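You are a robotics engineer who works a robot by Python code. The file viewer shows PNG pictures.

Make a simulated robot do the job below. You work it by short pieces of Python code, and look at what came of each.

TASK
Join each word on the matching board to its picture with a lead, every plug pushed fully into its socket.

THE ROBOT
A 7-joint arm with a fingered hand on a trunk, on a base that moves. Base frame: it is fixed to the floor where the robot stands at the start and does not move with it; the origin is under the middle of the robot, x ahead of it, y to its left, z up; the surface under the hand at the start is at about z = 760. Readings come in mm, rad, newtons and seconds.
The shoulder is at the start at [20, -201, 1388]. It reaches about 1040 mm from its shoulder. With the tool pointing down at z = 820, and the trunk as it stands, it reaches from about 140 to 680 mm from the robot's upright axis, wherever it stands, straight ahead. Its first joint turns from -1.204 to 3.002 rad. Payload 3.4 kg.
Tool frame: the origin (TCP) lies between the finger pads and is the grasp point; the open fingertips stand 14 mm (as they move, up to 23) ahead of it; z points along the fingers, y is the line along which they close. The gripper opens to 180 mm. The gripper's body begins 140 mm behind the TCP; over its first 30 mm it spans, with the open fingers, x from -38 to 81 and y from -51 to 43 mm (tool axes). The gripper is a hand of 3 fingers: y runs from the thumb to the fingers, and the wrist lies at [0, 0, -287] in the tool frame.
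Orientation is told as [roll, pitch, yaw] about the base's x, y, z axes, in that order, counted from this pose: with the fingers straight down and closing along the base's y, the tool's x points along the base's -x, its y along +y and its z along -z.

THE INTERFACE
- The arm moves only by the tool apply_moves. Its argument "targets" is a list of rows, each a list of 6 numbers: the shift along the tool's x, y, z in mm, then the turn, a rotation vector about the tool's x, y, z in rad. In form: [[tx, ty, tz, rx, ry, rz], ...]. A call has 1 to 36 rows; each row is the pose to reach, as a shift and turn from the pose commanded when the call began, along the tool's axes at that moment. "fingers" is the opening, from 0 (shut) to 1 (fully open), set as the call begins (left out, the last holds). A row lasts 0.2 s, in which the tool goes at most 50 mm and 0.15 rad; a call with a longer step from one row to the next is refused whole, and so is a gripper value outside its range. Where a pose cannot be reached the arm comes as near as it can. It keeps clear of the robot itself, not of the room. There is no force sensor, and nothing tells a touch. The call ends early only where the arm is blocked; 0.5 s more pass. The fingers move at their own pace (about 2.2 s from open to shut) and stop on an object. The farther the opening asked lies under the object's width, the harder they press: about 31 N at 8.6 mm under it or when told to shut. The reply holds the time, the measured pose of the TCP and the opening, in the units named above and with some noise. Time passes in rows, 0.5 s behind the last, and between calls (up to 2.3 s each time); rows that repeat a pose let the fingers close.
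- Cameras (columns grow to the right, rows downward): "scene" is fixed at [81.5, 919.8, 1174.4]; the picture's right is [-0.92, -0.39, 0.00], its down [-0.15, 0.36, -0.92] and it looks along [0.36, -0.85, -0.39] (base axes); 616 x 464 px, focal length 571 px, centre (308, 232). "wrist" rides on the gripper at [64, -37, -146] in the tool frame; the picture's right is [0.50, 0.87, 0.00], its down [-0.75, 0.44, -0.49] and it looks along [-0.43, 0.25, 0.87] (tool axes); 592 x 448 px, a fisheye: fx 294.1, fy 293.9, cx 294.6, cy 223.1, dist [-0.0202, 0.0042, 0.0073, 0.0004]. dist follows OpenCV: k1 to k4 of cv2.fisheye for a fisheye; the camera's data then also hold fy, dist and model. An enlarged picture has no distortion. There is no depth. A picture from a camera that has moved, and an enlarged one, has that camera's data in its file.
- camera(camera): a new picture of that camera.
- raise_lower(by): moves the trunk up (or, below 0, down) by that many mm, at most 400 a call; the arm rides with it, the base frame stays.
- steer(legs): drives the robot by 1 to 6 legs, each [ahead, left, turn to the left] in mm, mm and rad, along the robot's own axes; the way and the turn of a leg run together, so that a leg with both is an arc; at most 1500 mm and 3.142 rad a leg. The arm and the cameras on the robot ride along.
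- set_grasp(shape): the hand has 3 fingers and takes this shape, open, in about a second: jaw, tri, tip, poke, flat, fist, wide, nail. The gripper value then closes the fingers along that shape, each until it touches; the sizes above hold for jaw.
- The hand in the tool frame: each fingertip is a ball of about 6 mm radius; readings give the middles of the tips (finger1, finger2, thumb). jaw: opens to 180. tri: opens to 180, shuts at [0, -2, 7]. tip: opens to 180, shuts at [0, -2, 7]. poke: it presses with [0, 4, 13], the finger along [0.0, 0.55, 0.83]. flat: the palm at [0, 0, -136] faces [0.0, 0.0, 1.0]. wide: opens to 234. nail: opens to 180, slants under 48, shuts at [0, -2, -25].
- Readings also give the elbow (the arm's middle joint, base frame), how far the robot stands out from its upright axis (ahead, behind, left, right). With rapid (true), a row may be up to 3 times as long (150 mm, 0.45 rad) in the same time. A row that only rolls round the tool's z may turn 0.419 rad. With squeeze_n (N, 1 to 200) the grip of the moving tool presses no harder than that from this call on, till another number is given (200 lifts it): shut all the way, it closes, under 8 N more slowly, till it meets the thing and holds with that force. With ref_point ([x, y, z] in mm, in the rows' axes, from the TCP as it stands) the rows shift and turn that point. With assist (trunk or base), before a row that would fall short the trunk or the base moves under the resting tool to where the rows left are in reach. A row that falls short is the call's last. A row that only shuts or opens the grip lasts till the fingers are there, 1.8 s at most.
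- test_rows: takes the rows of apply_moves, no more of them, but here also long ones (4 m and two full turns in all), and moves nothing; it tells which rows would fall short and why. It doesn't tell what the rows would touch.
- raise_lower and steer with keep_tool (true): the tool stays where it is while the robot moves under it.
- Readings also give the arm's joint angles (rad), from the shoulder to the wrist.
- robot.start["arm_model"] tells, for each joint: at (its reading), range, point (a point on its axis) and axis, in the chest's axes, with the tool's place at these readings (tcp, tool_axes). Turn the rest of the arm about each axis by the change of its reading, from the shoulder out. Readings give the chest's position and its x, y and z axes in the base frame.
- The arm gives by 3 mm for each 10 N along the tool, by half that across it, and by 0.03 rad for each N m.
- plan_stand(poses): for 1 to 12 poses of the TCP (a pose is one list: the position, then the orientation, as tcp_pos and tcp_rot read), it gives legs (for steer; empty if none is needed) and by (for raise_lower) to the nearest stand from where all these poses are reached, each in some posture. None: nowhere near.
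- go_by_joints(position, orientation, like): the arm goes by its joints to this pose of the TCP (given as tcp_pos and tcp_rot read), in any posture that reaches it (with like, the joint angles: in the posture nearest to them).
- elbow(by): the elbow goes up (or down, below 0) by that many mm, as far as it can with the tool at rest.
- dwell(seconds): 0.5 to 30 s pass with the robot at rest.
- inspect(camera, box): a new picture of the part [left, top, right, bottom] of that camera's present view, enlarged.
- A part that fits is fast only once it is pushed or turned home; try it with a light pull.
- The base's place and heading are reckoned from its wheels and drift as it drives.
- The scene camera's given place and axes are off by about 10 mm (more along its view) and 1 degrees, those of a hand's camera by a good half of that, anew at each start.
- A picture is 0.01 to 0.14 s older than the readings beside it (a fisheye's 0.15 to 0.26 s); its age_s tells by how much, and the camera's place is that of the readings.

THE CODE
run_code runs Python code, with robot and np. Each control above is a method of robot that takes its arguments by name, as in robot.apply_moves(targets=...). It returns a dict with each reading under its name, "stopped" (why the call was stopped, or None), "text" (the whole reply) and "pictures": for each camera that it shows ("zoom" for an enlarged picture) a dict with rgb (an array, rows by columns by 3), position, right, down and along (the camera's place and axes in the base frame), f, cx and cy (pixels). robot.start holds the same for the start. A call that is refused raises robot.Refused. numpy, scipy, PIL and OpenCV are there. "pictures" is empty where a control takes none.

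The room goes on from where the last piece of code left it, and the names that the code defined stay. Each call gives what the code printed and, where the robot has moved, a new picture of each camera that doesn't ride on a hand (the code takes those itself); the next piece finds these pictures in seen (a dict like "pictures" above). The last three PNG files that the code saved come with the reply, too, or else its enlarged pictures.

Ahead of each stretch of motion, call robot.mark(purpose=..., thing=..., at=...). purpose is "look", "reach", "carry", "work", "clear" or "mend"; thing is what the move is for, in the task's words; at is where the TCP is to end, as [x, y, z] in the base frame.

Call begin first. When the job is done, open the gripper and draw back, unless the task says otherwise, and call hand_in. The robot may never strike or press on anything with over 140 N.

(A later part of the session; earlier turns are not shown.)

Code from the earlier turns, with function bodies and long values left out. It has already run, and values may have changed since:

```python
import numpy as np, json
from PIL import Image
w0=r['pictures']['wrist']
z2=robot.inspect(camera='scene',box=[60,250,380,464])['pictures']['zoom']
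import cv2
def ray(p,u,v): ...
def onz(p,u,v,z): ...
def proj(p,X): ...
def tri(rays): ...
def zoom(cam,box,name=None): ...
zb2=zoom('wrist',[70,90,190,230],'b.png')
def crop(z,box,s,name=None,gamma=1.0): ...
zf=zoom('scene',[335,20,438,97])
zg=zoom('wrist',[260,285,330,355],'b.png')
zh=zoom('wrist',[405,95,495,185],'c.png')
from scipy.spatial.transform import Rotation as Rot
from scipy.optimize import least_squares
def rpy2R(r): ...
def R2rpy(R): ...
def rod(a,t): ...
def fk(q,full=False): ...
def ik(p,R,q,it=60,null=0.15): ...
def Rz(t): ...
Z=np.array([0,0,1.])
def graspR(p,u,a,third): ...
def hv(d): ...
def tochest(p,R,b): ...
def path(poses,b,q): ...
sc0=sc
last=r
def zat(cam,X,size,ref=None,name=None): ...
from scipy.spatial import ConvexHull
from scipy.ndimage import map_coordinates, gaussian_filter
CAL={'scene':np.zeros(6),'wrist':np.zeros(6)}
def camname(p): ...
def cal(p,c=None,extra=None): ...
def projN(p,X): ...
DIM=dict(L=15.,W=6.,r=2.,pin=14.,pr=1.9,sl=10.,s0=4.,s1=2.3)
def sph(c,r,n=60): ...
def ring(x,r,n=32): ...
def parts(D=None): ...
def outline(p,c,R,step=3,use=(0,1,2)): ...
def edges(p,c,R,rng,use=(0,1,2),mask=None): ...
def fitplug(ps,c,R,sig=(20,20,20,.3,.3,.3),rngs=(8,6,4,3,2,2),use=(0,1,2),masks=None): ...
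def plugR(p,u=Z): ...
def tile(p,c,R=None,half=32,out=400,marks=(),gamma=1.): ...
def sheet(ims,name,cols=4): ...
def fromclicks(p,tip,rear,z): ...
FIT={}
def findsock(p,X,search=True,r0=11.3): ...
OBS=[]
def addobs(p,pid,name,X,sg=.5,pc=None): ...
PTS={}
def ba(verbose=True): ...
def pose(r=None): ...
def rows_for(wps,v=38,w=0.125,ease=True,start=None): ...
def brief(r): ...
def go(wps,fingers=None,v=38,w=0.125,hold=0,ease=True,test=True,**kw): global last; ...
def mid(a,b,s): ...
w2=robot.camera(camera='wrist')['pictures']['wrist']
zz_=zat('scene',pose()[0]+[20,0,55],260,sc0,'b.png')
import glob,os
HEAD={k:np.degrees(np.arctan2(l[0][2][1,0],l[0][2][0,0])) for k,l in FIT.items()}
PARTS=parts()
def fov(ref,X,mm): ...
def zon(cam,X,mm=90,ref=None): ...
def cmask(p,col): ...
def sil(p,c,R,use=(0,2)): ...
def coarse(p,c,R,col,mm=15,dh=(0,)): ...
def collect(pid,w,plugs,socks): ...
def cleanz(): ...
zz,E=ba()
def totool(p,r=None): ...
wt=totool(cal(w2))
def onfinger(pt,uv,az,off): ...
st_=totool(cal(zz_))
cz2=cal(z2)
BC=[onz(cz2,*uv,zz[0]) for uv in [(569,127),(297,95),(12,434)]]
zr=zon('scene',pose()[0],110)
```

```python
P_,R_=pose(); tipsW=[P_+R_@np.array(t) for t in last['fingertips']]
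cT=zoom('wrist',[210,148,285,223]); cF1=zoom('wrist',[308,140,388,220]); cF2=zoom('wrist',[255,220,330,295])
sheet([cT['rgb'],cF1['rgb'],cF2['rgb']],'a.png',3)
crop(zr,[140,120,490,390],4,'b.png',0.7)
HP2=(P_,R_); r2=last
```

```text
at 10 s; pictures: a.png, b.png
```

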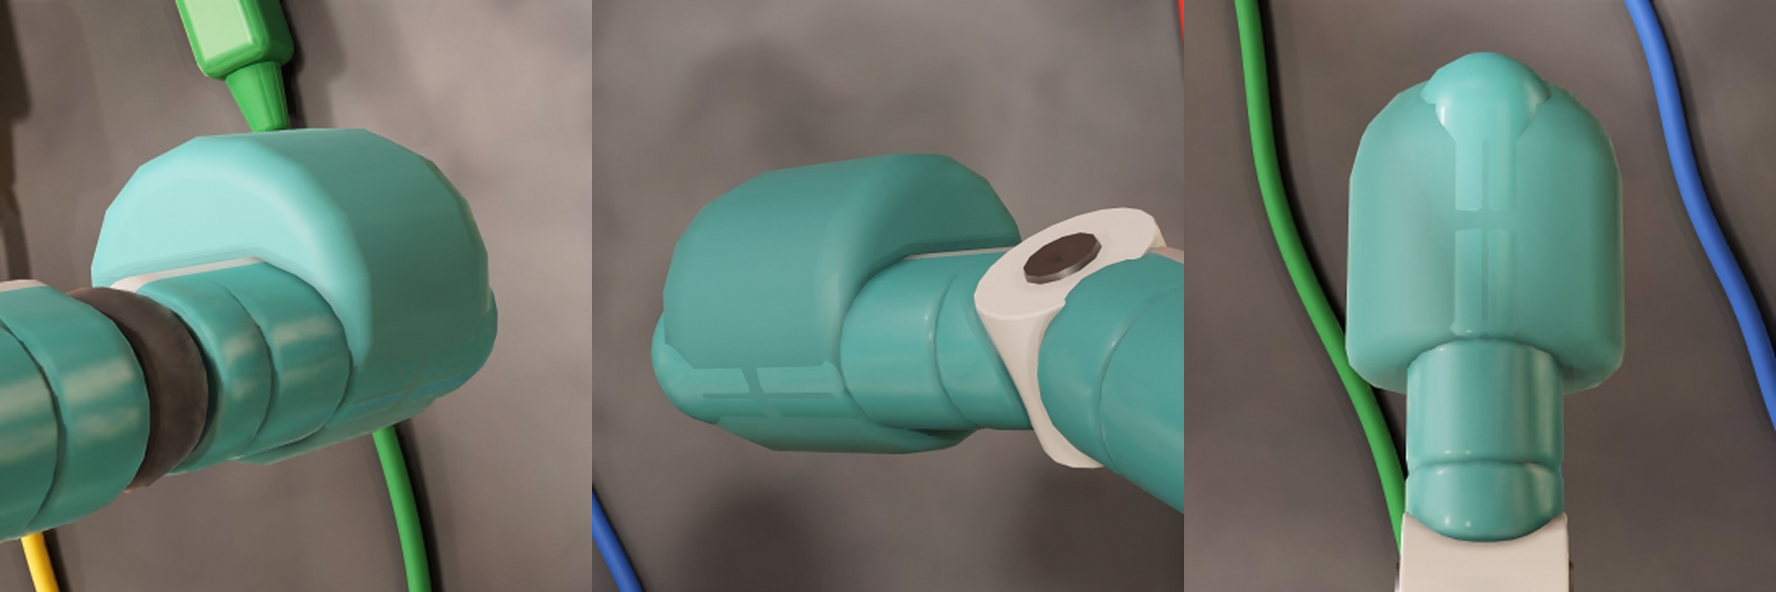

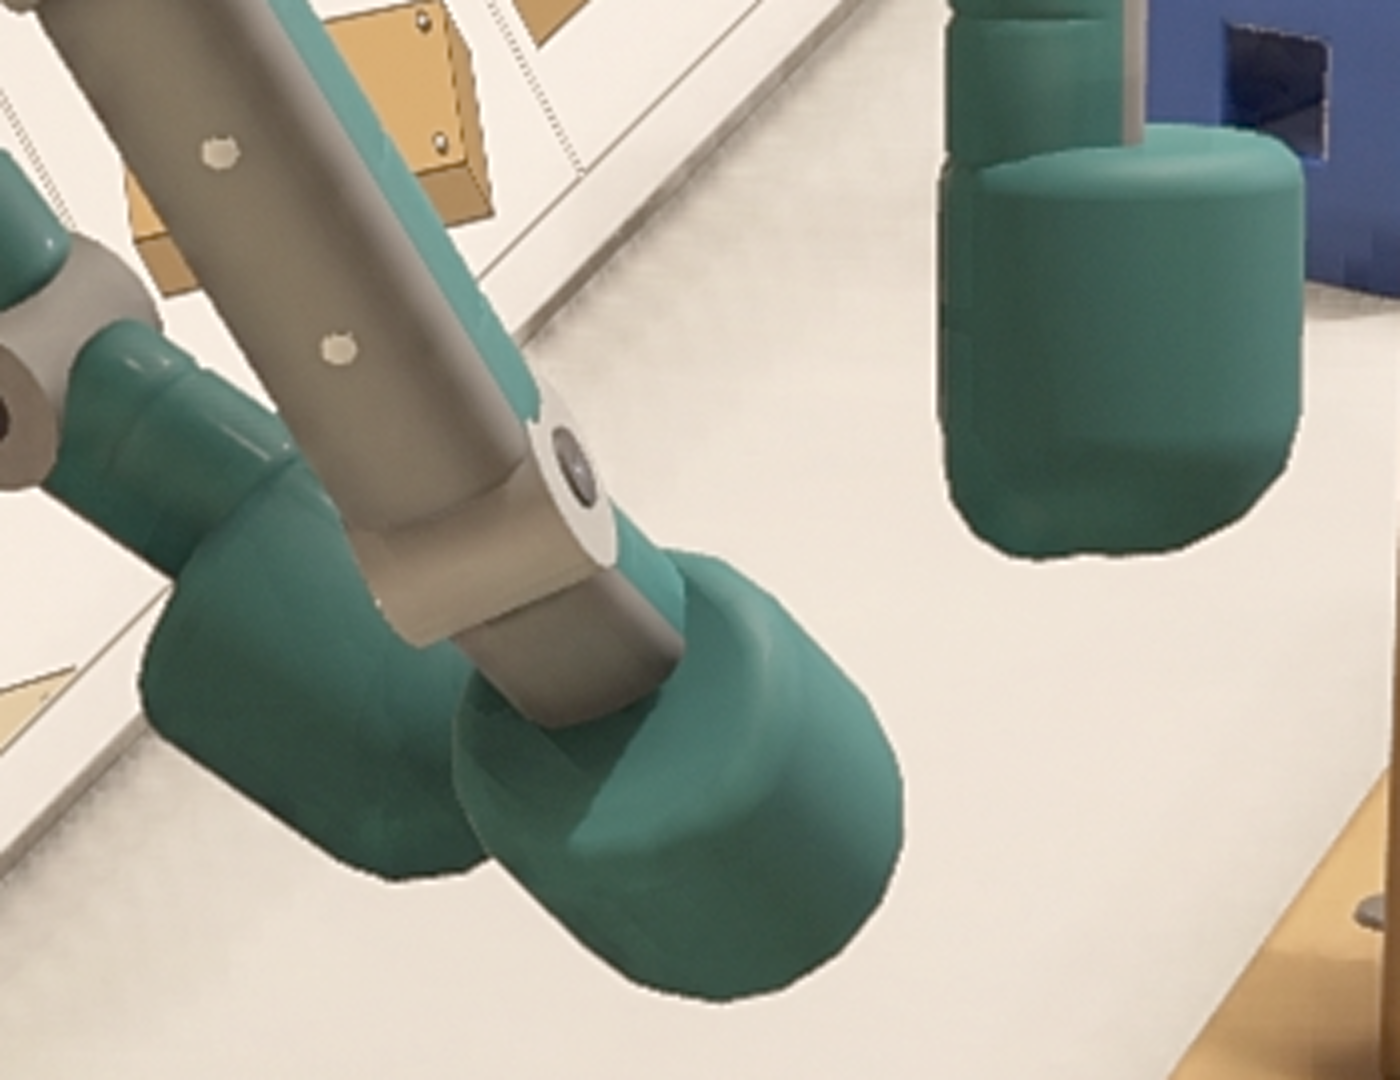

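```python
AZ=[30,150,-90]
def cappts(B,az,beta,g):
    rc,off,s0,hd,sr,rb=g; e=hv(az); t=hv(az+90); d=-np.sin(beta)*e+np.cos(beta)*Z; m=-np.cos(beta)*e-np.sin(beta)*Z
    th=np.arange(48)*2*np.pi/48; prof=[(rc-1.2,sr),(rc,sr+1.5)]+[(rc*np.cos(a),s0+hd*np.sin(a)) for a in np.radians([0,12,25,37,50,65,80])]
    C=np.vstack([B-off*m+s*d+r*(np.cos(th)[:,None]*m+np.sin(th)[:,None]*t) for r,s in prof])
    return C,B+rb*U300
U300=sph([0,0,0],1,500)
g0=np.array([11.7,5.4,-1.5,7.7,-20,6.3])
tips0=np.array(robot.start['fingertips']); tips2=np.array(r2['fingertips'])
views=[(cT,r2,[2]),(cF1,r2,[0]),(cF2,r2,[1]),(zr,r2,[2,0,1]),(zb2,robot.start,[2]),(zh,robot.start,[0]),(zg,robot.start,[1]),(zf,robot.start,[0,1,2])]
def hullsamp(p,P,others=(),step=5):
    uv,_=projN(p,P); v=ConvexHull(uv).vertices; v2=np.roll(v,-1); ln=np.linalg.norm(uv[v2]-uv[v],axis=1); cum=np.r_[0,np.cumsum(ln)]
    s=np.arange(0,cum[-1],step); i=np.searchsorted(cum,s,side='right')-1; t=(s-cum[i])/ln[i]; d=(uv[v2[i]]-uv[v[i]])/ln[i][:,None]
    a=uv[v[i]]*(1-t[:,None])+uv[v2[i]]*t[:,None]; ok=np.ones(len(a),bool)
    for O in others: ok&=(ConvexHull(projN(p,O)[0]).equations@np.c_[a,np.ones(len(a))].T).max(0)>0
    return v[i][ok],v2[i][ok],t[ok],np.c_[d[:,1],-d[:,0]][ok],a[ok]
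def vmodel(x,vi):
    p,r,fs=views[vi]; op=r is robot.start; b=x[6:9] if not op else x[9:12]; tips=tips0 if op else tips2
    if camname(p)=='wrist':
        q=totool(cal(p,np.r_[x[12:15],CAL['wrist'][3:]]),r)
    else:
        q=totool(cal(p),r); o=x[15:17] if not op else x[17:19]; q['position']=q['position']+o[0]*q['right']+o[1]*q['down']
    return q,[cappts(tips[f],AZ[f],b[f],x[:6]) for f in fs]
xh=np.r_[g0,np.radians([50,50,31,0,0,-5]),CAL['wrist'][:3],0,0,0,0]
def showh(x,name):
    ims=[]
    for vi in range(len(views)):
        q,ms=vmodel(x,vi); im=np.zeros((592,616,3),np.uint8); a=q['rgb']; im[:a.shape[0],:a.shape[1]]=a
        for C,Bl in ms:
            for P,O in((C,[Bl]),(Bl,[C])):
                for u in hullsamp(q,P,O,7)[4]: cv2.circle(im,(int(u[0]*16),int(u[1]*16)),24,(255,0,255),-1,cv2.LINE_AA,4)
        ims.append(cv2.resize(im,None,fx=.7,fy=.7,interpolation=cv2.INTER_AREA))
    sheet(ims,name,4)
showh(xh,'a.png')
```

```text
at 10 s; pictures: a.png
```

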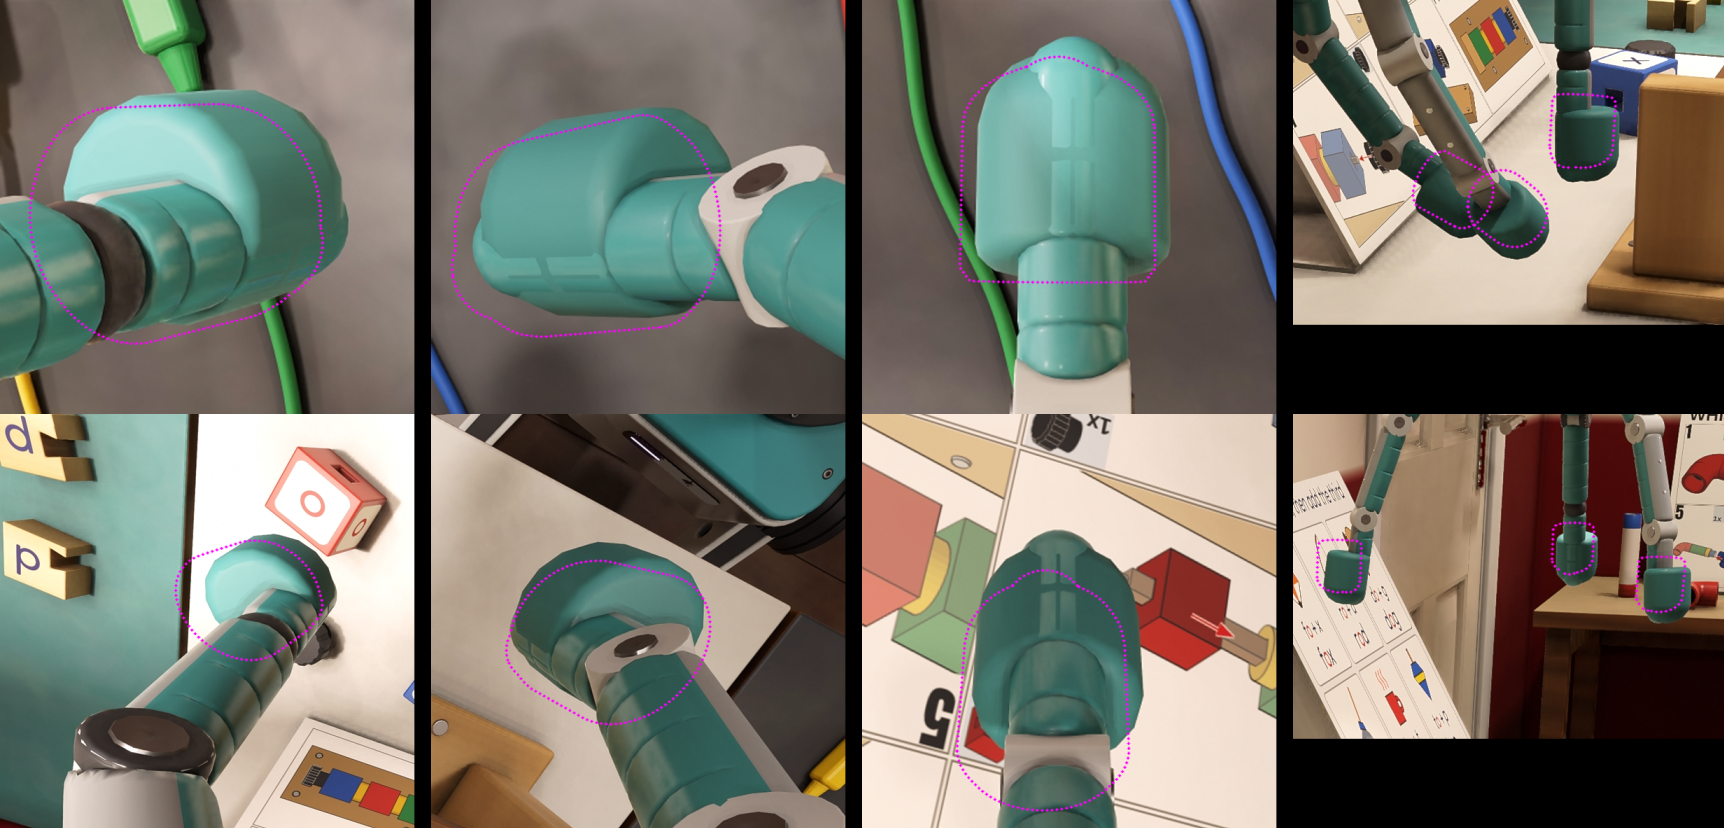

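```python
def tealsdf(p):
    h=cv2.cvtColor(cv2.GaussianBlur(p['rgb'],(3,3),0),cv2.COLOR_RGB2HSV).astype(int); H,S_=h[...,0]*2,h[...,1]
    m=((H>145)&(H<195)&(S_>45)).astype(np.uint8); m=cv2.morphologyEx(m,cv2.MORPH_CLOSE,np.ones((3,3),np.uint8))
    return gaussian_filter(cv2.distanceTransform(1-m,cv2.DIST_L2,5)-cv2.distanceTransform(m,cv2.DIST_L2,5),1)
SDF=[tealsdf(v[0]) for v in views]
x=xh.copy(); x[12:15]+=[-2,2.5,2]; x[15:19]=[-1.5,-5,-3,-6]
xs=np.r_[.5,.5,2,2,2,.3,[.15]*6,3,3,5,[5]*4]; xp=x.copy()
for scl in (3,2,1.2,.8,.5,.4,.3):
    smp=[]
    for vi in range(len(views)):
        q,ms=vmodel(x,vi); l=[]
        for j,(C,Bl) in enumerate(ms):
            for w_,(P,O) in enumerate(((C,[Bl]),(Bl,[C]))):
                a,b,t,N,uv=hullsamp(q,P,O,9 if camname(views[vi][0])=='wrist' else 6); pp=q['f']/projN(q,P[0])[1][0]
                f=lambda u:map_coordinates(SDF[vi],[u[:,1],u[:,0]],order=1,mode='nearest')
                s0_=f(uv); gr=(f(uv+N)-f(uv-N))/2; ok=(np.abs(s0_)<2.2*scl*pp)&(gr>.75)
                l.append((j,w_,a[ok],b[ok],t[ok],N[ok],uv[ok]-N[ok]*s0_[ok,None],pp))
        smp.append(l)
    def res(x):
        r=[]
        for vi,l in enumerate(smp):
            q,ms=vmodel(x,vi)
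            for j,w_,a,b,t,N,E_,pp in l:
                P=ms[j][w_]; 
                if len(a): r.append(((projN(q,P[a]*(1-t[:,None])+P[b]*t[:,None])[0]-E_)*N).sum(1)/pp)
        r=np.concatenate(r); return np.r_[np.sign(r)*scl*np.sqrt(np.log1p((r/scl)**2))/.5,(x-xp)/xs]
    s=least_squares(res,x,x_scale=xs); x=s.x
    print(scl,len(s.fun),np.median(np.abs(s.fun))*.5,x[:6],np.degrees(x[6:12]),x[12:])
xh=x; showh(xh,'a.png')
```

```text
3 748 0.42203678067090883 [ 11.18   5.26  -2.98   8.23 -20.27   5.8 ] [ 39.95  41.56  24.72   0.07  -4.87 -12.32] [ 0.49  1.42 -6.8  -2.58 -5.69 -3.25 -6.01]
2 715 0.43221658865220025 [ 11.29   5.29  -3.57   8.63 -20.33   5.7 ] [39.22 37.66 24.74  3.72 -5.78 -8.13] [ 0.46  1.68 -8.07 -2.63 -5.78 -2.99 -6.08]
1.2 697 0.3464549124875007 [ 11.43   5.19  -4.     8.79 -20.72   5.73] [40.41 37.05 25.66  5.85 -6.77 -7.06] [ 0.46  1.7  -9.36 -2.65 -5.83 -2.72 -6.4 ]
0.8 678 0.3098955315565092 [ 11.47   4.92  -4.22   8.57 -21.22   5.66] [41.88 38.74 26.72  7.84 -6.67 -5.47] [  0.46   1.74 -10.09  -2.77  -6.01  -2.56  -6.83]
0.5 633 0.25851861127011344 [ 11.5    4.79  -4.54   8.7  -21.62   5.59] [42.42 38.98 27.02  9.77 -8.82 -3.83] [  0.46   1.81 -10.77  -2.86  -6.23  -2.31  -7.01]
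0.4 608 0.23077477698390947 [ 11.55   4.78  -4.65   8.72 -21.72   5.65] [42.81 38.9  27.04 10.63 -8.9  -3.43] [  0.45   1.83 -11.08  -2.86  -6.37  -2.39  -7.07]
0.3 551 0.1795474362360707 [ 11.58   4.65  -4.74   8.53 -21.95   5.79] [42.67 37.78 26.49 10.16 -8.39 -3.44] [  0.45   1.95 -11.14  -3.01  -6.75  -2.43  -7.24]
at 10 s; pictures: a.png
```

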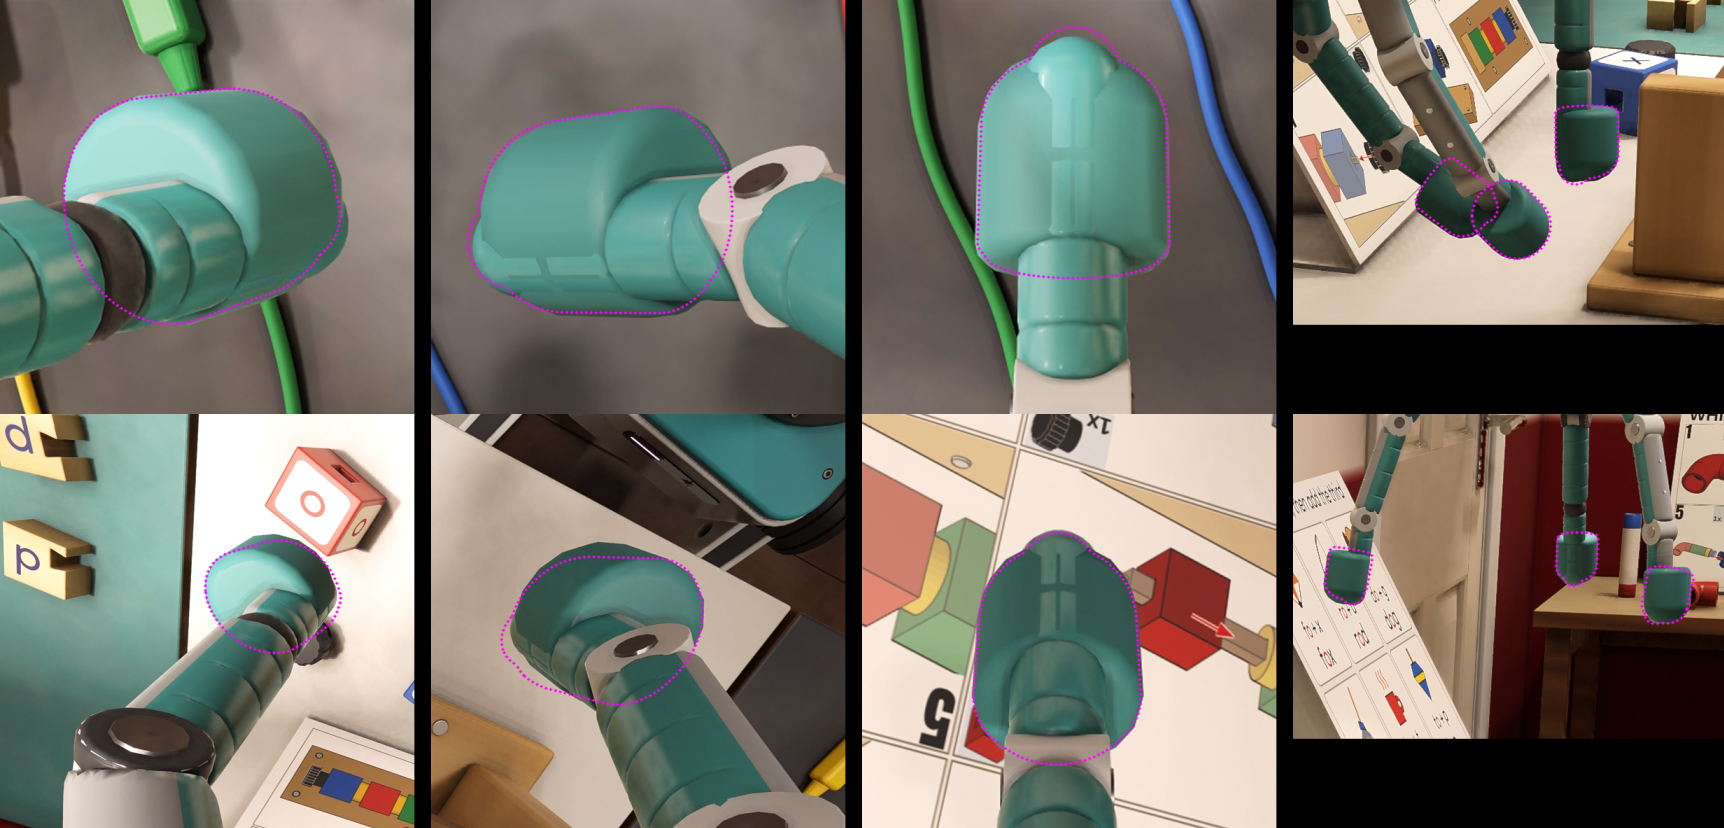

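```python
KNOWN=[]
def addknown(p,uv,X,sgmm):
    z=(np.array(X)-p['position'])@p['along']; KNOWN.append(({k:v for k,v in p.items() if k not in('rgb','_sm')},np.array(uv),np.array(X),sgmm*p['f']/z))
for vi in (0,1,2,3):
    q,ms=vmodel(xh,vi); p,r,fs=views[vi]; P_,R_=pose(r); B=tips2[fs].mean(0)
    addknown(p,projN(q,B)[0][0],P_+R_@B,.8)
def ba(verbose=True):
    names=sorted({o[2] for o in OBS}); pids=sorted({o[1] for o in OBS if o[1]!='s'})
    for n in names:
        if n not in PTS:
            o=[o for o in OBS if o[2]==n][0]; PTS[n]=onz(cal(o[0]),*o[3],795 if n[1]=='_' else 760)
    def unpack(x):
        return x[:6],x[6:12],x[12:15],x[15:17],{n:x[17+3*i:20+3*i] for i,n in enumerate(names)},{q:x[17+3*len(names)+6*i:23+3*len(names)+6*i] for i,q in enumerate(pids)}
    def res(x,rep=False):
        cs,cw,od,zz,P,E=unpack(x); r=[]; cache={}
        for p,pid,n,uv,sg in OBS:
            X=P[n]; key=(pid,tuple(p['position']))
            if key not in cache: cache[key]=cal(p,cs) if pid=='s' else cal(p,cw,E[pid])
            q=cache[key]
            if pid==0: X=Rz(od[2])@X+[od[0],od[1],0]
            d=X-q['position']; z=d@q['along']
            r.append((np.array([p['cx']+p['f']*(d@q['right'])/z,p['cy']+p['f']*(d@q['down'])/z])-uv)/sg)
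        for p,uv,X,sg in KNOWN: r.append((projN(cal(p,cs if camname(p)=='scene' else cw),X)[0][0]-uv)/sg)
        if rep: return np.array(r)
        r=np.concatenate(r); r=np.sign(r)*np.sqrt(4*np.log1p(r*r/4))
        pr=[cs/[12,12,15,.02,.02,.02],cw/[5,5,8,.01,.01,.01],od/[10,10,.015]]+[E[q]/[.4,.4,.4,.0015,.0015,.0015] for q in pids]
        pr.append([(P[n][2]-zz[0 if n[1]=='_' else 1])/.3 for n in names if n[1] in '_NF'])
        return np.concatenate([r]+pr)
    x0=np.r_[CAL['scene'],CAL['wrist'],0,0,0,PTS['p_pot'][2],PTS['rN'][2],np.concatenate([PTS[n] for n in names]),np.zeros(6*len(pids))]
    s=least_squares(res,x0,x_scale='jac',max_nfev=30); cs,cw,od,zz,P,E=unpack(s.x)
    CAL['scene'],CAL['wrist']=cs.copy(),cw.copy(); PTS.update({k:v.copy() for k,v in P.items()})
    sd=np.sqrt(np.diag(np.linalg.inv(s.jac.T@s.jac))); SD=unpack(sd)
    if verbose:
        print('scene',cs[:3],np.degrees(cs[3:]),'wrist',cw[:3],np.degrees(cw[3:]),'sd',SD[1][:3],np.degrees(SD[1][3:]),'odo',od,'z',zz,SD[3])
        rr=res(s.x,True); print('rms',np.sqrt((rr**2).mean()),[(o[1],o[2],e.round(1)) for o,e in zip(OBS,rr) if np.abs(e).max()>2],'known',rr[len(OBS):].round(1).tolist())
        print({k:np.r_[v[:3],np.degrees(v[3:])].round(2).tolist() for k,v in E.items()})
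        if verbose>1:
            for n in names: print(n,P[n],SD[4][n])
    return zz,E
zz,E=ba(2)
for g,bt in ((xh[:6],45),(g0,50)):
  for a in (20,30,40,45,50,55,60,65):
    R=graspR(np.array([1.,0,0]),Z,a,'T'); C,Bl=cappts(hv(30)*14+[0,0,7.7],30,np.radians(bt),g)
    A=np.vstack([C,Bl])@R.T; Bc=R@(hv(30)*14+[0,0,7.7]); z0=A[:,2].min(); sgn=np.sign(Bc[1]); lat=A[:,1]*sgn-abs(Bc[1]); h=A[:,2]-z0
    i=lat.argmin(); ok=h<12; j=np.where(ok)[0][lat[ok].argmin()]
    print(a,'ball h',round(Bc[2]-z0,1),'extreme h',round(h[i],1),'lat',round(lat[i],1),'| below 12: lat',round(lat[j],1),'h',round(h[j],1),'dp',round(A[j,0]-Bc[0],1))
```

```text
scene [ -2.56 -14.15   9.3 ] [-0.19 -0.28 -0.63] wrist [ 0.45  1.72 -9.59] [ 0.    0.11 -0.18] sd [0.61 0.58 1.42] [0.13 0.13 0.26] odo [ 1.84 -1.31 -0.  ] z [799.98 766.37] [0.9  0.96]
rms 0.26475720341202685 [] known [[-0.0, -0.1], [0.4, -0.2], [0.3, 0.2], [-1.1, -0.3]]
{0: [0.0, 0.0, -0.01, -0.0, 0.01, 0.01], 1: [-0.18, 0.09, 0.16, -0.06, -0.05, -0.01], 2: [0.06, -0.07, -0.15, 0.06, 0.03, -0.0]}
bF [687.13 116.08 766.39] [1.4  1.5  0.98]
bN [315.97  87.79 766.33] [0.76 0.78 0.96]
gF [689.58  78.52 766.4 ] [1.45 1.46 0.99]
gN [321.58  23.   766.48] [0.88 0.75 0.97]
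p_box [388.6  477.29 799.98] [1.84 2.14 0.95]
p_clock [404.31 392.23 800.  ] [1.43 1.75 0.87]
p_pot [420.06 307.29 800.06] [1.04 1.33 0.87]
p_sock [372.83 562.38 799.96] [2.22 2.49 0.96]
rF [687.24 191.08 766.41] [1.39 1.69 0.98]
rN [314.78 197.27 766.28] [0.88 1.02 1.  ]
w_box [315.36 551.52 799.83] [2.23 2.46 0.96]
w_clock [362.63 296.55 800.03] [1.05 1.3  0.88]
w_pot [331.06 466.57 799.98] [1.85 2.12 0.95]
w_sock [346.86 381.49 799.99] [1.45 1.71 0.88]
yF [687.93 -26.1  766.29] [1.64 1.46 1.01]
yN [315.41 -31.34 766.35] [1.06 0.83 0.98]
20 ball h 11.8 extreme h 12.0 lat -5.8 | below 12: lat -5.7 h 11.8 dp 0.7
30 ball h 12.6 extreme h 12.8 lat -5.8 | below 12: lat -5.7 h 11.9 dp -0.2
40 ball h 13.4 extreme h 13.5 lat -5.8 | below 12: lat -5.5 h 11.7 dp 0.1
45 ball h 13.7 extreme h 13.8 lat -5.8 | below 12: lat -5.5 h 11.9 dp -0.6
50 ball h 14.0 extreme h 14.0 lat -5.8 | below 12: lat -5.2 h 11.8 dp -1.3
55 ball h 14.2 extreme h 14.3 lat -5.8 | below 12: lat -5.2 h 11.9 dp -1.1
60 ball h 14.4 extreme h 14.4 lat -5.8 | below 12: lat -5.1 h 11.7 dp 0.3
65 ball h 14.9 extreme h 14.9 lat -5.8 | below 12: lat -4.9 h 11.8 dp -0.2
20 ball h 14.6 extreme h 14.9 lat -6.3 | below 12: lat -5.9 h 11.2 dp -4.2
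30 ball h 15.1 extreme h 15.3 lat -6.3 | below 12: lat -6.0 h 11.7 dp -5.3
40 ball h 15.4 extreme h 15.5 lat -6.3 | below 12: lat -6.1 h 11.9 dp -2.5
45 ball h 15.4 extreme h 15.5 lat -6.3 | below 12: lat -6.1 h 11.7 dp -2.2
50 ball h 15.4 extreme h 15.5 lat -6.3 | below 12: lat -6.1 h 11.8 dp -3.7
55 ball h 15.4 extreme h 15.5 lat -6.3 | below 12: lat -6.1 h 11.5 dp -3.3
60 ball h 15.4 extreme h 15.5 lat -6.3 | below 12: lat -6.1 h 11.2 dp -3.0
65 ball h 16.4 extreme h 16.4 lat -6.3 | below 12: lat -6.1 h 11.9 dp -2.6
at 10 s; pictures: none, as the robot has not moved
```

```python
ZT=760.0
def pinchpose(P,head,a,y=6.8):
    R=graspR(hv(head),Z,a,'T'); return np.array(P,float)-R@np.array([0,y,7.7]),R
PG=np.array([322.8,193.5,0])
pre=pinchpose(PG+[10,-2,ZT+50],167.5,55)
go([pre],fingers=0.14)
def wpic(name=None):
    w=robot.camera(camera='wrist')['pictures']['wrist']
    if name: Image.fromarray(w['rgb']).save(name)
    return w
w3=wpic('b.png'); r3=last
s3=zon('scene',pose()[0]+[30,0,0],200); Image.fromarray(s3['rgb']).save('c.png')
```

```text
t 12.2 pos [338.1, 189.3, 819.6] rot [-0.964, 0.0, -1.789] w 25.9 tips [[16.3, 10.5, 6.5], [-17.1, 10.3, 7.0], [-0.4, -18.5, 7.9]] q [0.913, 0.604, -1.415, 1.105, 1.857, -1.822, 0.78] stopped None
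   err [ 2.95 -1.68 -0.39] [ 0.05  0.23 -0.  ] rows 10
at 12 s; pictures: scene, b.png, c.png
```

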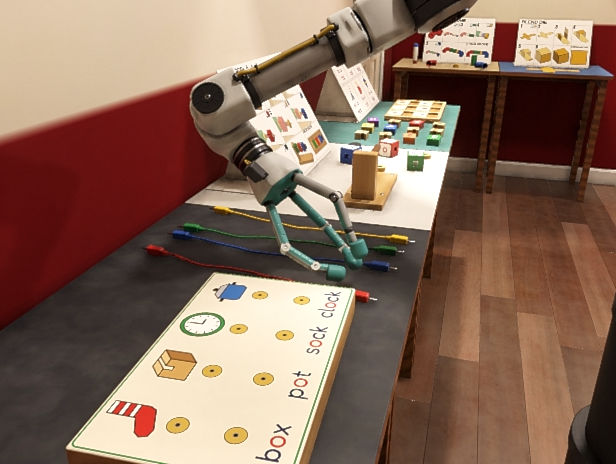

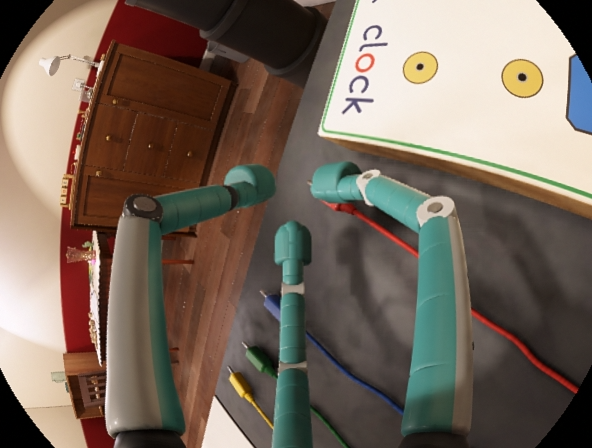

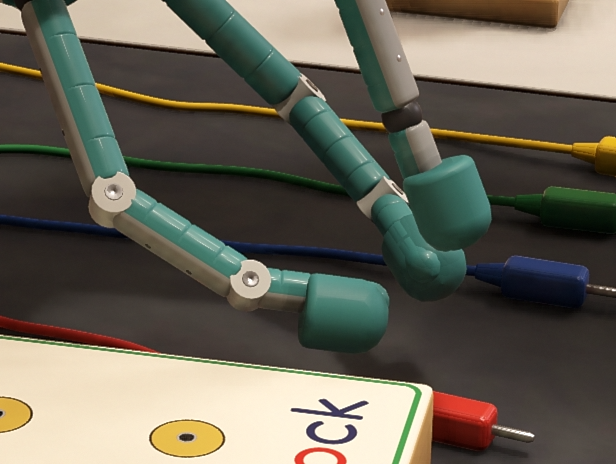

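```python
def mount(w,r):
    q=totool(w,r); return q['position'],np.c_[q['right'],q['down'],q['along']]
for w,r in((w0,robot.start),(w2,r2),(w3,r3),(cT,r2)): 
    a,b=mount(w,r); print(a,np.round(b.ravel()*1000,1))
w3b=wpic(); print(w3['position'],w3b['position'],w3b['age_s'])
c30,s30=np.cos(np.radians(30)),.5
```

```text
[  64.81  -37.32 -145.17] [ 501.6 -753.  -426.   865.1  437.   246.1    1.1 -491.9  870.6]
[  63.89  -36.55 -143.99] [ 499.4 -752.6 -428.9  866.3  434.6  246.     1.3 -494.5  869.3]
[  64.08  -38.11 -144.32] [ 499.3 -754.5 -426.   866.4  434.1  246.8   -1.3 -492.3  870.4]
[  63.89  -36.55 -143.99] [ 499.4 -752.6 -428.9  866.3  434.6  246.     1.3 -494.5  869.3]
[446.5 230.9 933.2] [446.5 230.9 933.2] 0.202
at 12 s; pictures: none, as the robot has not moved
```

```python
def settle(s=.5):
    global last
    last=robot.dwell(seconds=s); brief(last); return last
for i in range(2):
    settle(); w=wpic(); print(w['position'],mount(w,last)[0])
```

```text
t 12.7 pos [336.5, 191.0, 820.6] rot [-0.962, -0.001, -1.789] w 25.9 tips [[16.3, 10.5, 6.5], [-17.1, 10.3, 7.0], [-0.4, -18.5, 7.9]] q [0.913, 0.606, -1.415, 1.11, 1.857, -1.82, 0.782] stopped None
[445.6 230.5 932.9] [  62.07  -36.15 -144.62]
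t 13.2 pos [336.6, 191.0, 821.0] rot [-0.962, -0.001, -1.789] w 25.9 tips [[16.3, 10.5, 6.5], [-17.1, 10.3, 7.0], [-0.4, -18.5, 7.9]] q [0.913, 0.606, -1.414, 1.11, 1.857, -1.82, 0.782] stopped None
[445.8 230.4 933.3] [  61.99  -36.08 -144.72]
at 13 s; pictures: scene
```

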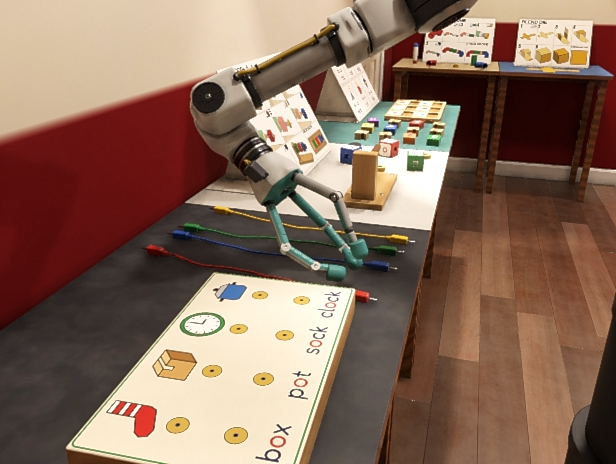

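```python
MP,MR=mount(w2,r2); U_,_,V_=np.linalg.svd(np.mean([mount(a,b)[1] for a,b in((w0,robot.start),(w2,r2),(w3,r3))],0)); MR=U_@V_
def cpose(w=None):
    w=w or wpic(); M=np.c_[w['right'],w['down'],w['along']]; U,_,Vt=np.linalg.svd(M); R=U@Vt@MR.T
    return np.array(w['position'])-R@MP,R
_pose_r=pose
def pose(r=None):
    return _pose_r(r) if r is not None else cpose()
print(pose()[0],pre[0],np.degrees(Rot.from_matrix(pose()[1]@pre[1].T).as_rotvec()))
def edges(p,c,R,rng,use=(0,1,2),mask=None,col=None):
    X,N,K=outline(p,c,R,use=use); uv,_=projN(p,c+X@R.T); col=col or COL[0]
    if '_sm' not in p: p['_sm']=gaussian_filter(np.sqrt(p['rgb'].astype(float)/255)*255,(0.8,0.8,0))
    s=np.arange(-rng-1,rng+1.01,.5); pts=uv[:,None,:]+s[None,:,None]*N[:,None,:]
    v=np.stack([map_coordinates(p['_sm'][...,k],[pts[...,1],pts[...,0]],order=1,mode='nearest') for k in range(3)],-1)
    r_,g_,b_=v[...,0],v[...,1],v[...,2]
    sc_={'r':r_-np.maximum(g_,b_),'g':g_-np.maximum(r_,b_),'b':b_-np.maximum(r_,g_*.5+r_*.5),'y':np.minimum(r_,g_*1.1)-b_}[col]
    dv=v[:,2:]-v[:,:-2]
    g=np.where((K==1)[:,None],np.linalg.norm(dv,axis=-1)*.8,np.maximum(sc_[:,:-2]-sc_[:,2:],0)*1.5)
    ss=s[1:-1]; gw=g*np.exp(-.5*(ss/(rng*1.0))**2); i=np.clip(gw.argmax(1),1,len(ss)-2); a=np.arange(len(i))
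    g0,g1,g2=g[a,i-1],g[a,i],g[a,i+1]; off=np.clip(.5*(g0-g2)/np.minimum(g0-2*g1+g2,-1e-6),-1,1)*.5
    E=uv+(ss[i]+off)[:,None]*N; H,W=p['rgb'].shape[:2]
    ok=(g1>6)&(E[:,0]>2)&(E[:,0]<W-3)&(E[:,1]>2)&(E[:,1]<H-3)&(i>1)&(i<len(ss)-2)
    if '_teal' not in p: p['_teal']=tealsdf(p)
    ok&=map_coordinates(p['_teal'],[uv[:,1]-N[:,1]*2,uv[:,0]-N[:,0]*2],order=1,mode='nearest')>1
    if mask is not None: ok&=mask(uv,X)
    return X[ok],N[ok],E[ok]
COL=['r']
def collect(pid,w,plugs,socks):
    ims=[]
    for k in plugs:
        COL[0]=k[0]; p=zon('wrist',PTS[k],120,w); q=cal(p); c,R,s=coarse(q,PTS[k],plugR(hv(HEAD[k])),k[0],6)
        c,R,inf=fitplug([q],c,R,sig=(20,20,.01,.001,.001,.1),rngs=(6,4,3,2,2))
        print(k,c-PTS[k],np.degrees(np.arctan2(R[1,0],R[0,0])).round(1),round(float(s),2),inf); ims.append(tile(q,c,R,out=400))
        if inf['rms']<.9 and s>.6: addobs(p,pid,k,c,1.0,q)
    for k in socks:
        p=zon('wrist',PTS[k],70,w); q=cal(p); X,n,e,r_=findsock(q,PTS[k],r0=10.8); print(k,X-PTS[k],n,round(e,2),round(r_,2))
        if n>45: addobs(p,pid,k,X,.5,q)
    if ims: sheet(ims,'a.png',4)
def addobs(p,pid,name,X,sg=.5,pc=None):
    uv,z=projN(pc or p,X); OBS.append(({k:v for k,v in p.items() if k!='rgb' and k[0]!='_'},pid,name,uv[0],max(sg,0.12*p['f']/z[0])))
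w3=wpic(); collect(3,w3,['rN','bN','gN','yN'],['w_clock','p_pot'])
zz,E=ba(2)
```

```text
[336.9  189.28 821.05] [335.15 190.98 819.99] [ 0.04  0.16 -0.1 ]
rN [ 6.59 -2.46 -0.  ] 179.2 0.37 {'n': [40], 'rms': np.float64(0.13488073002341544)}
bN [-2.37 -2.84  0.  ] -176.4 0.41 {'n': [62], 'rms': np.float64(0.26257977834831103)}
gN [-0.2  -2.97 -0.  ] -171.9 0.69 {'n': [106], 'rms': np.float64(0.32340157626476573)}
yN [ 0.08 -3.05  0.  ] -178.3 0.9 {'n': [136], 'rms': np.float64(0.5437119177967176)}
w_clock [ 0.44 -0.85  0.  ] 90 0.03 10.83
p_pot [ 0.84 -0.91  0.  ] 90 0.04 10.76
scene [ -0.92 -14.64  14.71] [-0.19 -0.37 -0.66] wrist [ 0.29  1.49 -8.04] [-0.01  0.14 -0.27] sd [0.52 0.48 0.74] [0.12 0.11 0.18] odo [ 1.39 -3.57 -0.  ] z [800.38 766.98] [0.72 0.78]
rms 0.29300269060823847 [] known [[-0.1, -0.2], [0.7, -0.2], [0.3, 0.4], [-1.2, -0.3]]
{0: [0.01, 0.01, -0.01, -0.01, 0.01, 0.01], 1: [-0.14, 0.01, 0.27, -0.03, -0.05, 0.0], 2: [-0.13, 0.1, -0.36, 0.03, -0.01, 0.01], 3: [0.11, -0.14, 0.11, 0.01, 0.03, -0.03]}
bF [685.76 115.98 767.  ] [1.07 1.2  0.81]
bN [316.65  87.28 766.94] [0.52 0.51 0.78]
gF [688.27  78.62 767.01] [1.14 1.18 0.82]
gN [322.31  22.83 767.15] [0.64 0.54 0.78]
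p_box [388.26 474.71 800.38] [1.25 1.2  0.78]
p_clock [404.02 390.11 800.4 ] [0.97 0.97 0.7 ]
p_pot [419.83 305.7  800.48] [0.68 0.75 0.7 ]
p_sock [372.44 559.3  800.35] [1.52 1.34 0.77]
rF [685.76 190.56 767.02] [0.99 1.34 0.8 ]
rN [315.31 196.15 766.9 ] [0.58 0.57 0.83]
w_box [315.29 548.41 800.22] [1.53 1.3  0.78]
w_clock [362.71 294.94 800.47] [0.7  0.67 0.68]
w_pot [331.05 463.95 800.38] [1.27 1.17 0.78]
w_sock [346.92 379.34 800.38] [0.98 0.9  0.7 ]
yF [686.83 -25.46 766.9 ] [1.36 1.15 0.84]
yN [316.28 -31.24 766.92] [0.79 0.61 0.81]
at 13 s; pictures: a.png
```

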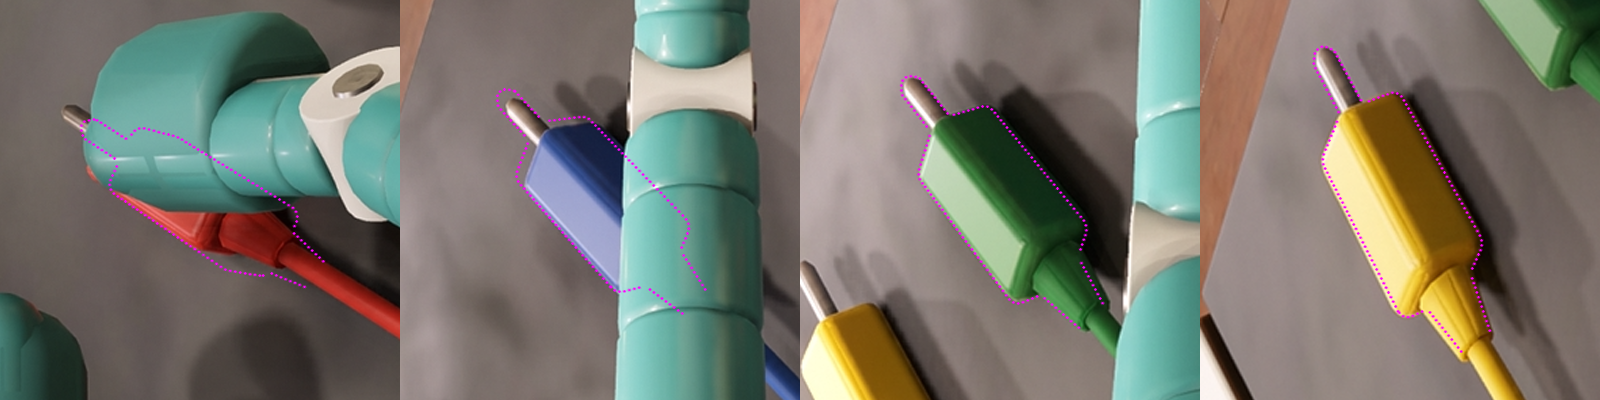

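```python
ZT=760.6
def totool(p,r=None):
    P,R=pose(r) if not isinstance(r,tuple) else r; q=dict(p); q['position']=R.T@(np.array(p['position'])-P)
    for k in('right','down','along'): q[k]=R.T@p[k]
    return q
s3=zon('scene',PTS['rN']+[50,0,60],200); HP3=pose(); st_=totool(cal(s3),HP3); wt=totool(cal(w3),HP3)
im=s3['rgb'].copy()
for f,t in enumerate(last['fingertips']):
    C,Bl=cappts(np.array(t),AZ[f],np.radians([44,44,29][f]),xh[:6])
    for P,O in((C,[Bl]),(Bl,[C])):
        for u in hullsamp(st_,P,O,5)[4]: cv2.circle(im,(int(u[0]*16),int(u[1]*16)),10,(255,0,255),-1,cv2.LINE_AA,4)
Image.fromarray(cv2.resize(im,None,fx=2,fy=2,interpolation=cv2.INTER_CUBIC)).save('a.png')
for uv in [(436,208),(364,181)]: print('F1',onfinger(wt,uv,30,-6.5))
BC=[onz(cal(z2),*uv,zz[0]) for uv in [(569,127),(297,95),(12,434)]]; print(BC, onz(cal(w3),319,134,800.4),onz(cal(w3),590,204,800.4))
def boardgap(X):
    a,b=onz(cal(w3),319,134,800.4),BC[1]; e=(b-a)/np.linalg.norm(b-a); n=np.cross(e,Z); return (X-a)@n,X[2]-800.4
PG=np.array([323.3,192.6,0])
for h in (7,14):
    P,R=pinchpose(PG+[0,0,ZT+h],167.5,55)
    for Rr,z in((45,-19),(54,-42),(63,-65),(56,-82),(49,-100)): print(h,Rr,np.round(boardgap(P+R@(hv(30)*Rr+[0,0,z])),1))
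```

```text
F1 [ 60.24 -69.32]
F1 [ 42.63 -23.89]
[array([307.6 , 234.86, 800.38]), array([512.76, 273.2 , 800.38]), array([445.97, 625.31, 800.38])] [311.28 234.81 800.4 ] [470.63 263.11 800.4 ]
7 45 [ 20.1 -30.3]
7 54 [ 21.4 -20.8]
7 63 [ 22.7 -11.3]
7 56 [33.   1.3]
7 49 [43.6 14.5]
14 45 [ 20.1 -23.3]
14 54 [ 21.4 -13.8]
14 63 [22.7 -4.3]
14 56 [33.   8.3]
14 49 [43.6 21.5]
at 13 s; pictures: a.png
```

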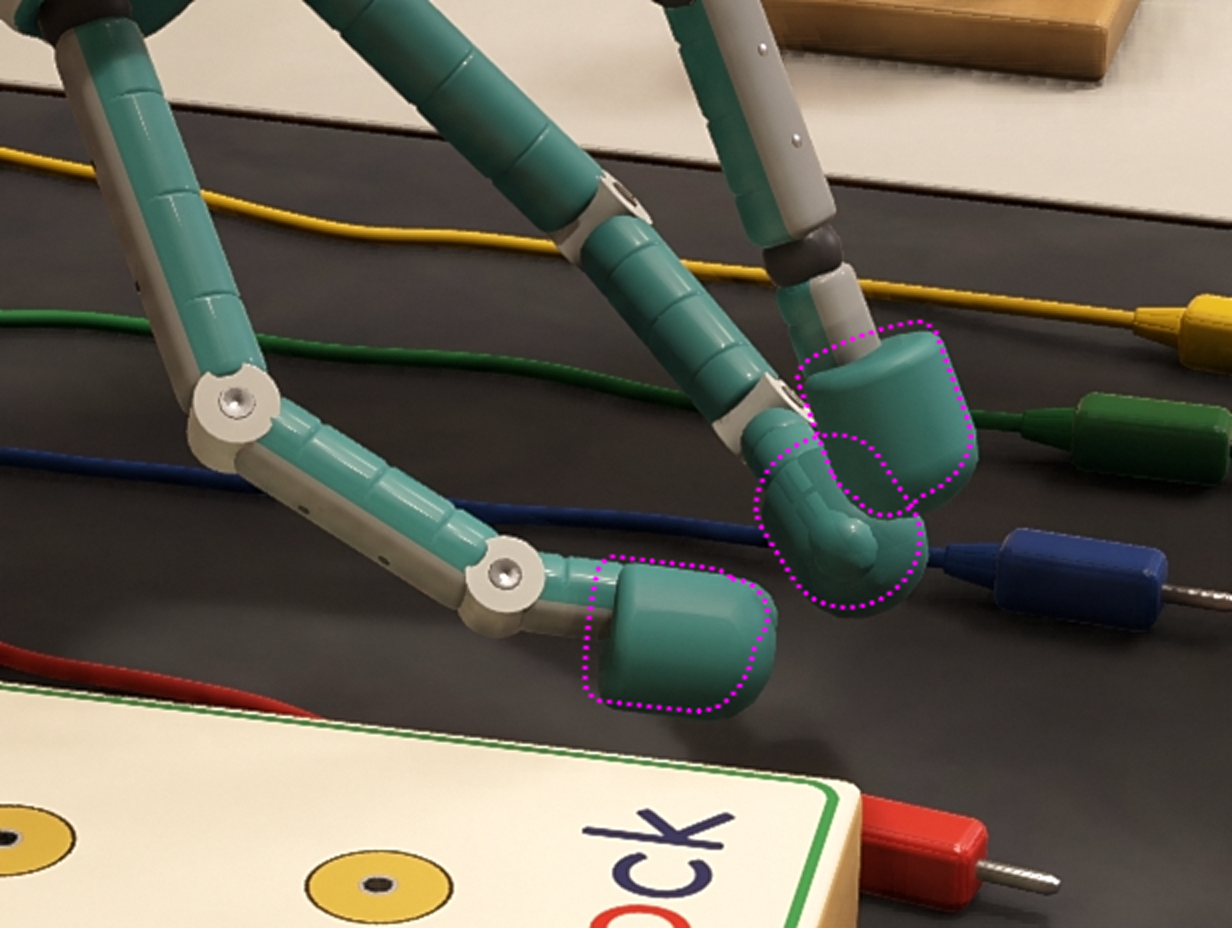

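```python
def go(wps,fingers=None,v=38,w=0.125,hold=0,ease=True,test=True,rel=False,**kw):
    global last,CMD
    st=CMD if rel else pose()
    rows=rows_for(wps,v,w,ease,st); rows+= [rows[-1]]*hold
    if test and len(rows)>3:
        t=robot.test_rows(targets=rows)
        if not t['text'].startswith('every row is in reach'): print('TEST:',t['text']); raise RuntimeError('rows fall short')
    if fingers is not None: kw['fingers']=float(fingers)
    last=robot.apply_moves(targets=rows,**kw); brief(last); CMD=(np.array(wps[-1][0],float),wps[-1][1])
    p,R=pose(); print('   cam pose',p,'err',p-wps[-1][0],np.degrees(Rot.from_matrix(R@wps[-1][1].T).as_rotvec()),'rows',len(rows)); return last
go([pinchpose(PG+[0,0,ZT+20],167.5,55)],v=9,hold=1)
def look(X=None,mm=110,names=('a.png','b.png')):
    X=pose()[0] if X is None else X
    w=zon('wrist',X,mm); s=zon('scene',X,mm)
    Image.fromarray(np.hstack([w['rgb'],cv2.resize(s['rgb'],(786,592),interpolation=cv2.INTER_CUBIC)])).save(names[0]); return w,s
w,s=look()
```

```text
t 15.5 pos [322.3, 193.9, 791.5] rot [-0.962, -0.001, -1.789] w 25.9 tips [[16.3, 10.5, 6.5], [-17.1, 10.3, 7.0], [-0.4, -18.5, 7.9]] q [0.869, 0.576, -1.419, 1.066, 1.827, -1.785, 0.75] stopped None
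   cam pose [324.24 193.57 790.66] err [-1.41  1.49  0.07] [ 0.07  0.07 -0.01] rows 7
at 15 s; pictures: scene, a.png
```

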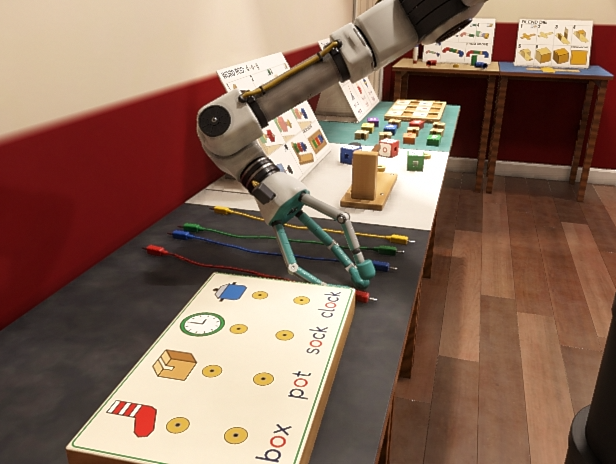

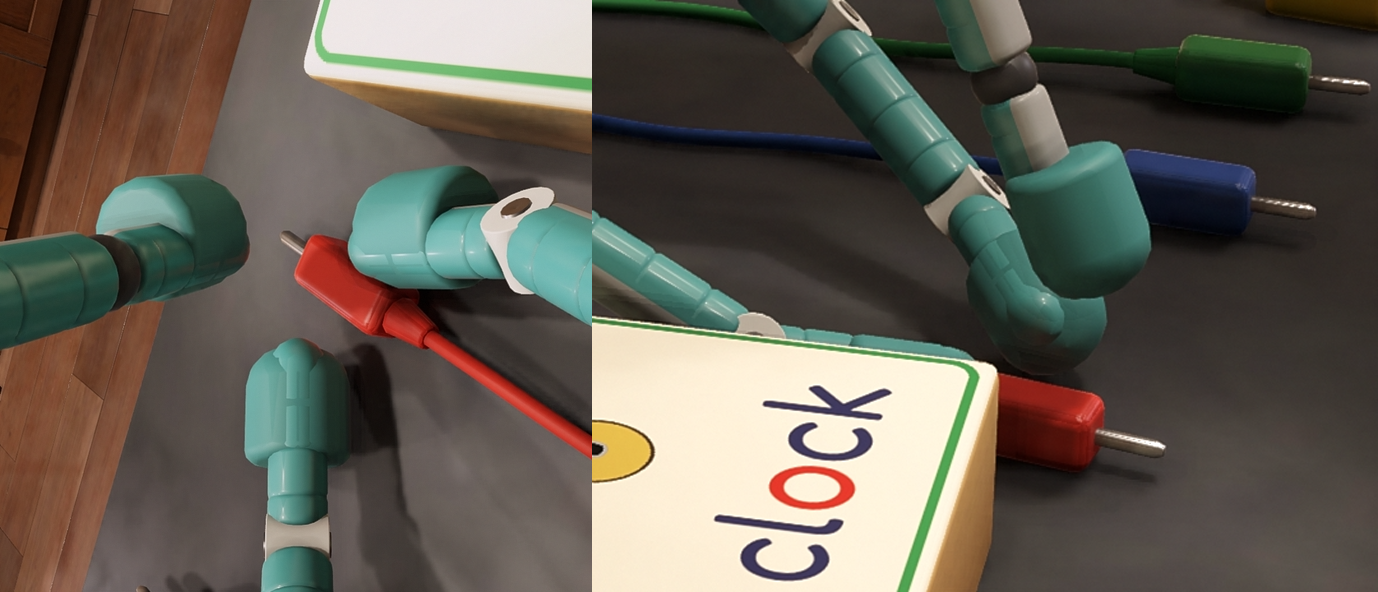

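```python
COL[0]='r'; q=cal(w); c,R,inf=fitplug([q],PTS['rN'],plugR(hv(HEAD['rN'] if False else 181)),sig=(20,20,.01,.001,.001,.1),rngs=(8,6,4,3,2,2)); print(c,np.degrees(np.arctan2(R[1,0],R[0,0])),inf)
t1=tile(q,c,R)
CMD=pose(); tg=pinchpose(PG+[0.5,-0.5,ZT+15],167.5,55)
go([tg],v=2,rel=True,hold=1,ease=False)
w,s=look()
q=cal(w); c,R,inf=fitplug([q],PTS['rN'],plugR(hv(181)),sig=(20,20,.01,.001,.001,.1),rngs=(8,6,4,3,2,2)); print(c,np.degrees(np.arctan2(R[1,0],R[0,0])),inf)
sheet([t1,tile(q,c,R)],'b.png')
```

```text
[315.89 196.64 766.9 ] 179.17935299277096 {'n': [96], 'rms': np.float64(0.3272896140715125)}
t 16.5 pos [325.3, 192.2, 786.2] rot [-0.959, -0.005, -1.789] w 25.9 tips [[17.1, 10.5, 7.1], [-17.1, 10.3, 7.0], [-0.4, -18.5, 7.9]] q [0.869, 0.56, -1.421, 1.033, 1.817, -1.785, 0.737] stopped None
   cam pose [326.63 191.38 785.91] err [ 0.48 -0.2   0.32] [-0.4  -0.03 -0.02] rows 4
[317.17 195.24 766.9 ] 177.92318715471973 {'n': [105], 'rms': np.float64(0.49398650097382624)}
at 17 s; pictures: scene, a.png, b.png
```

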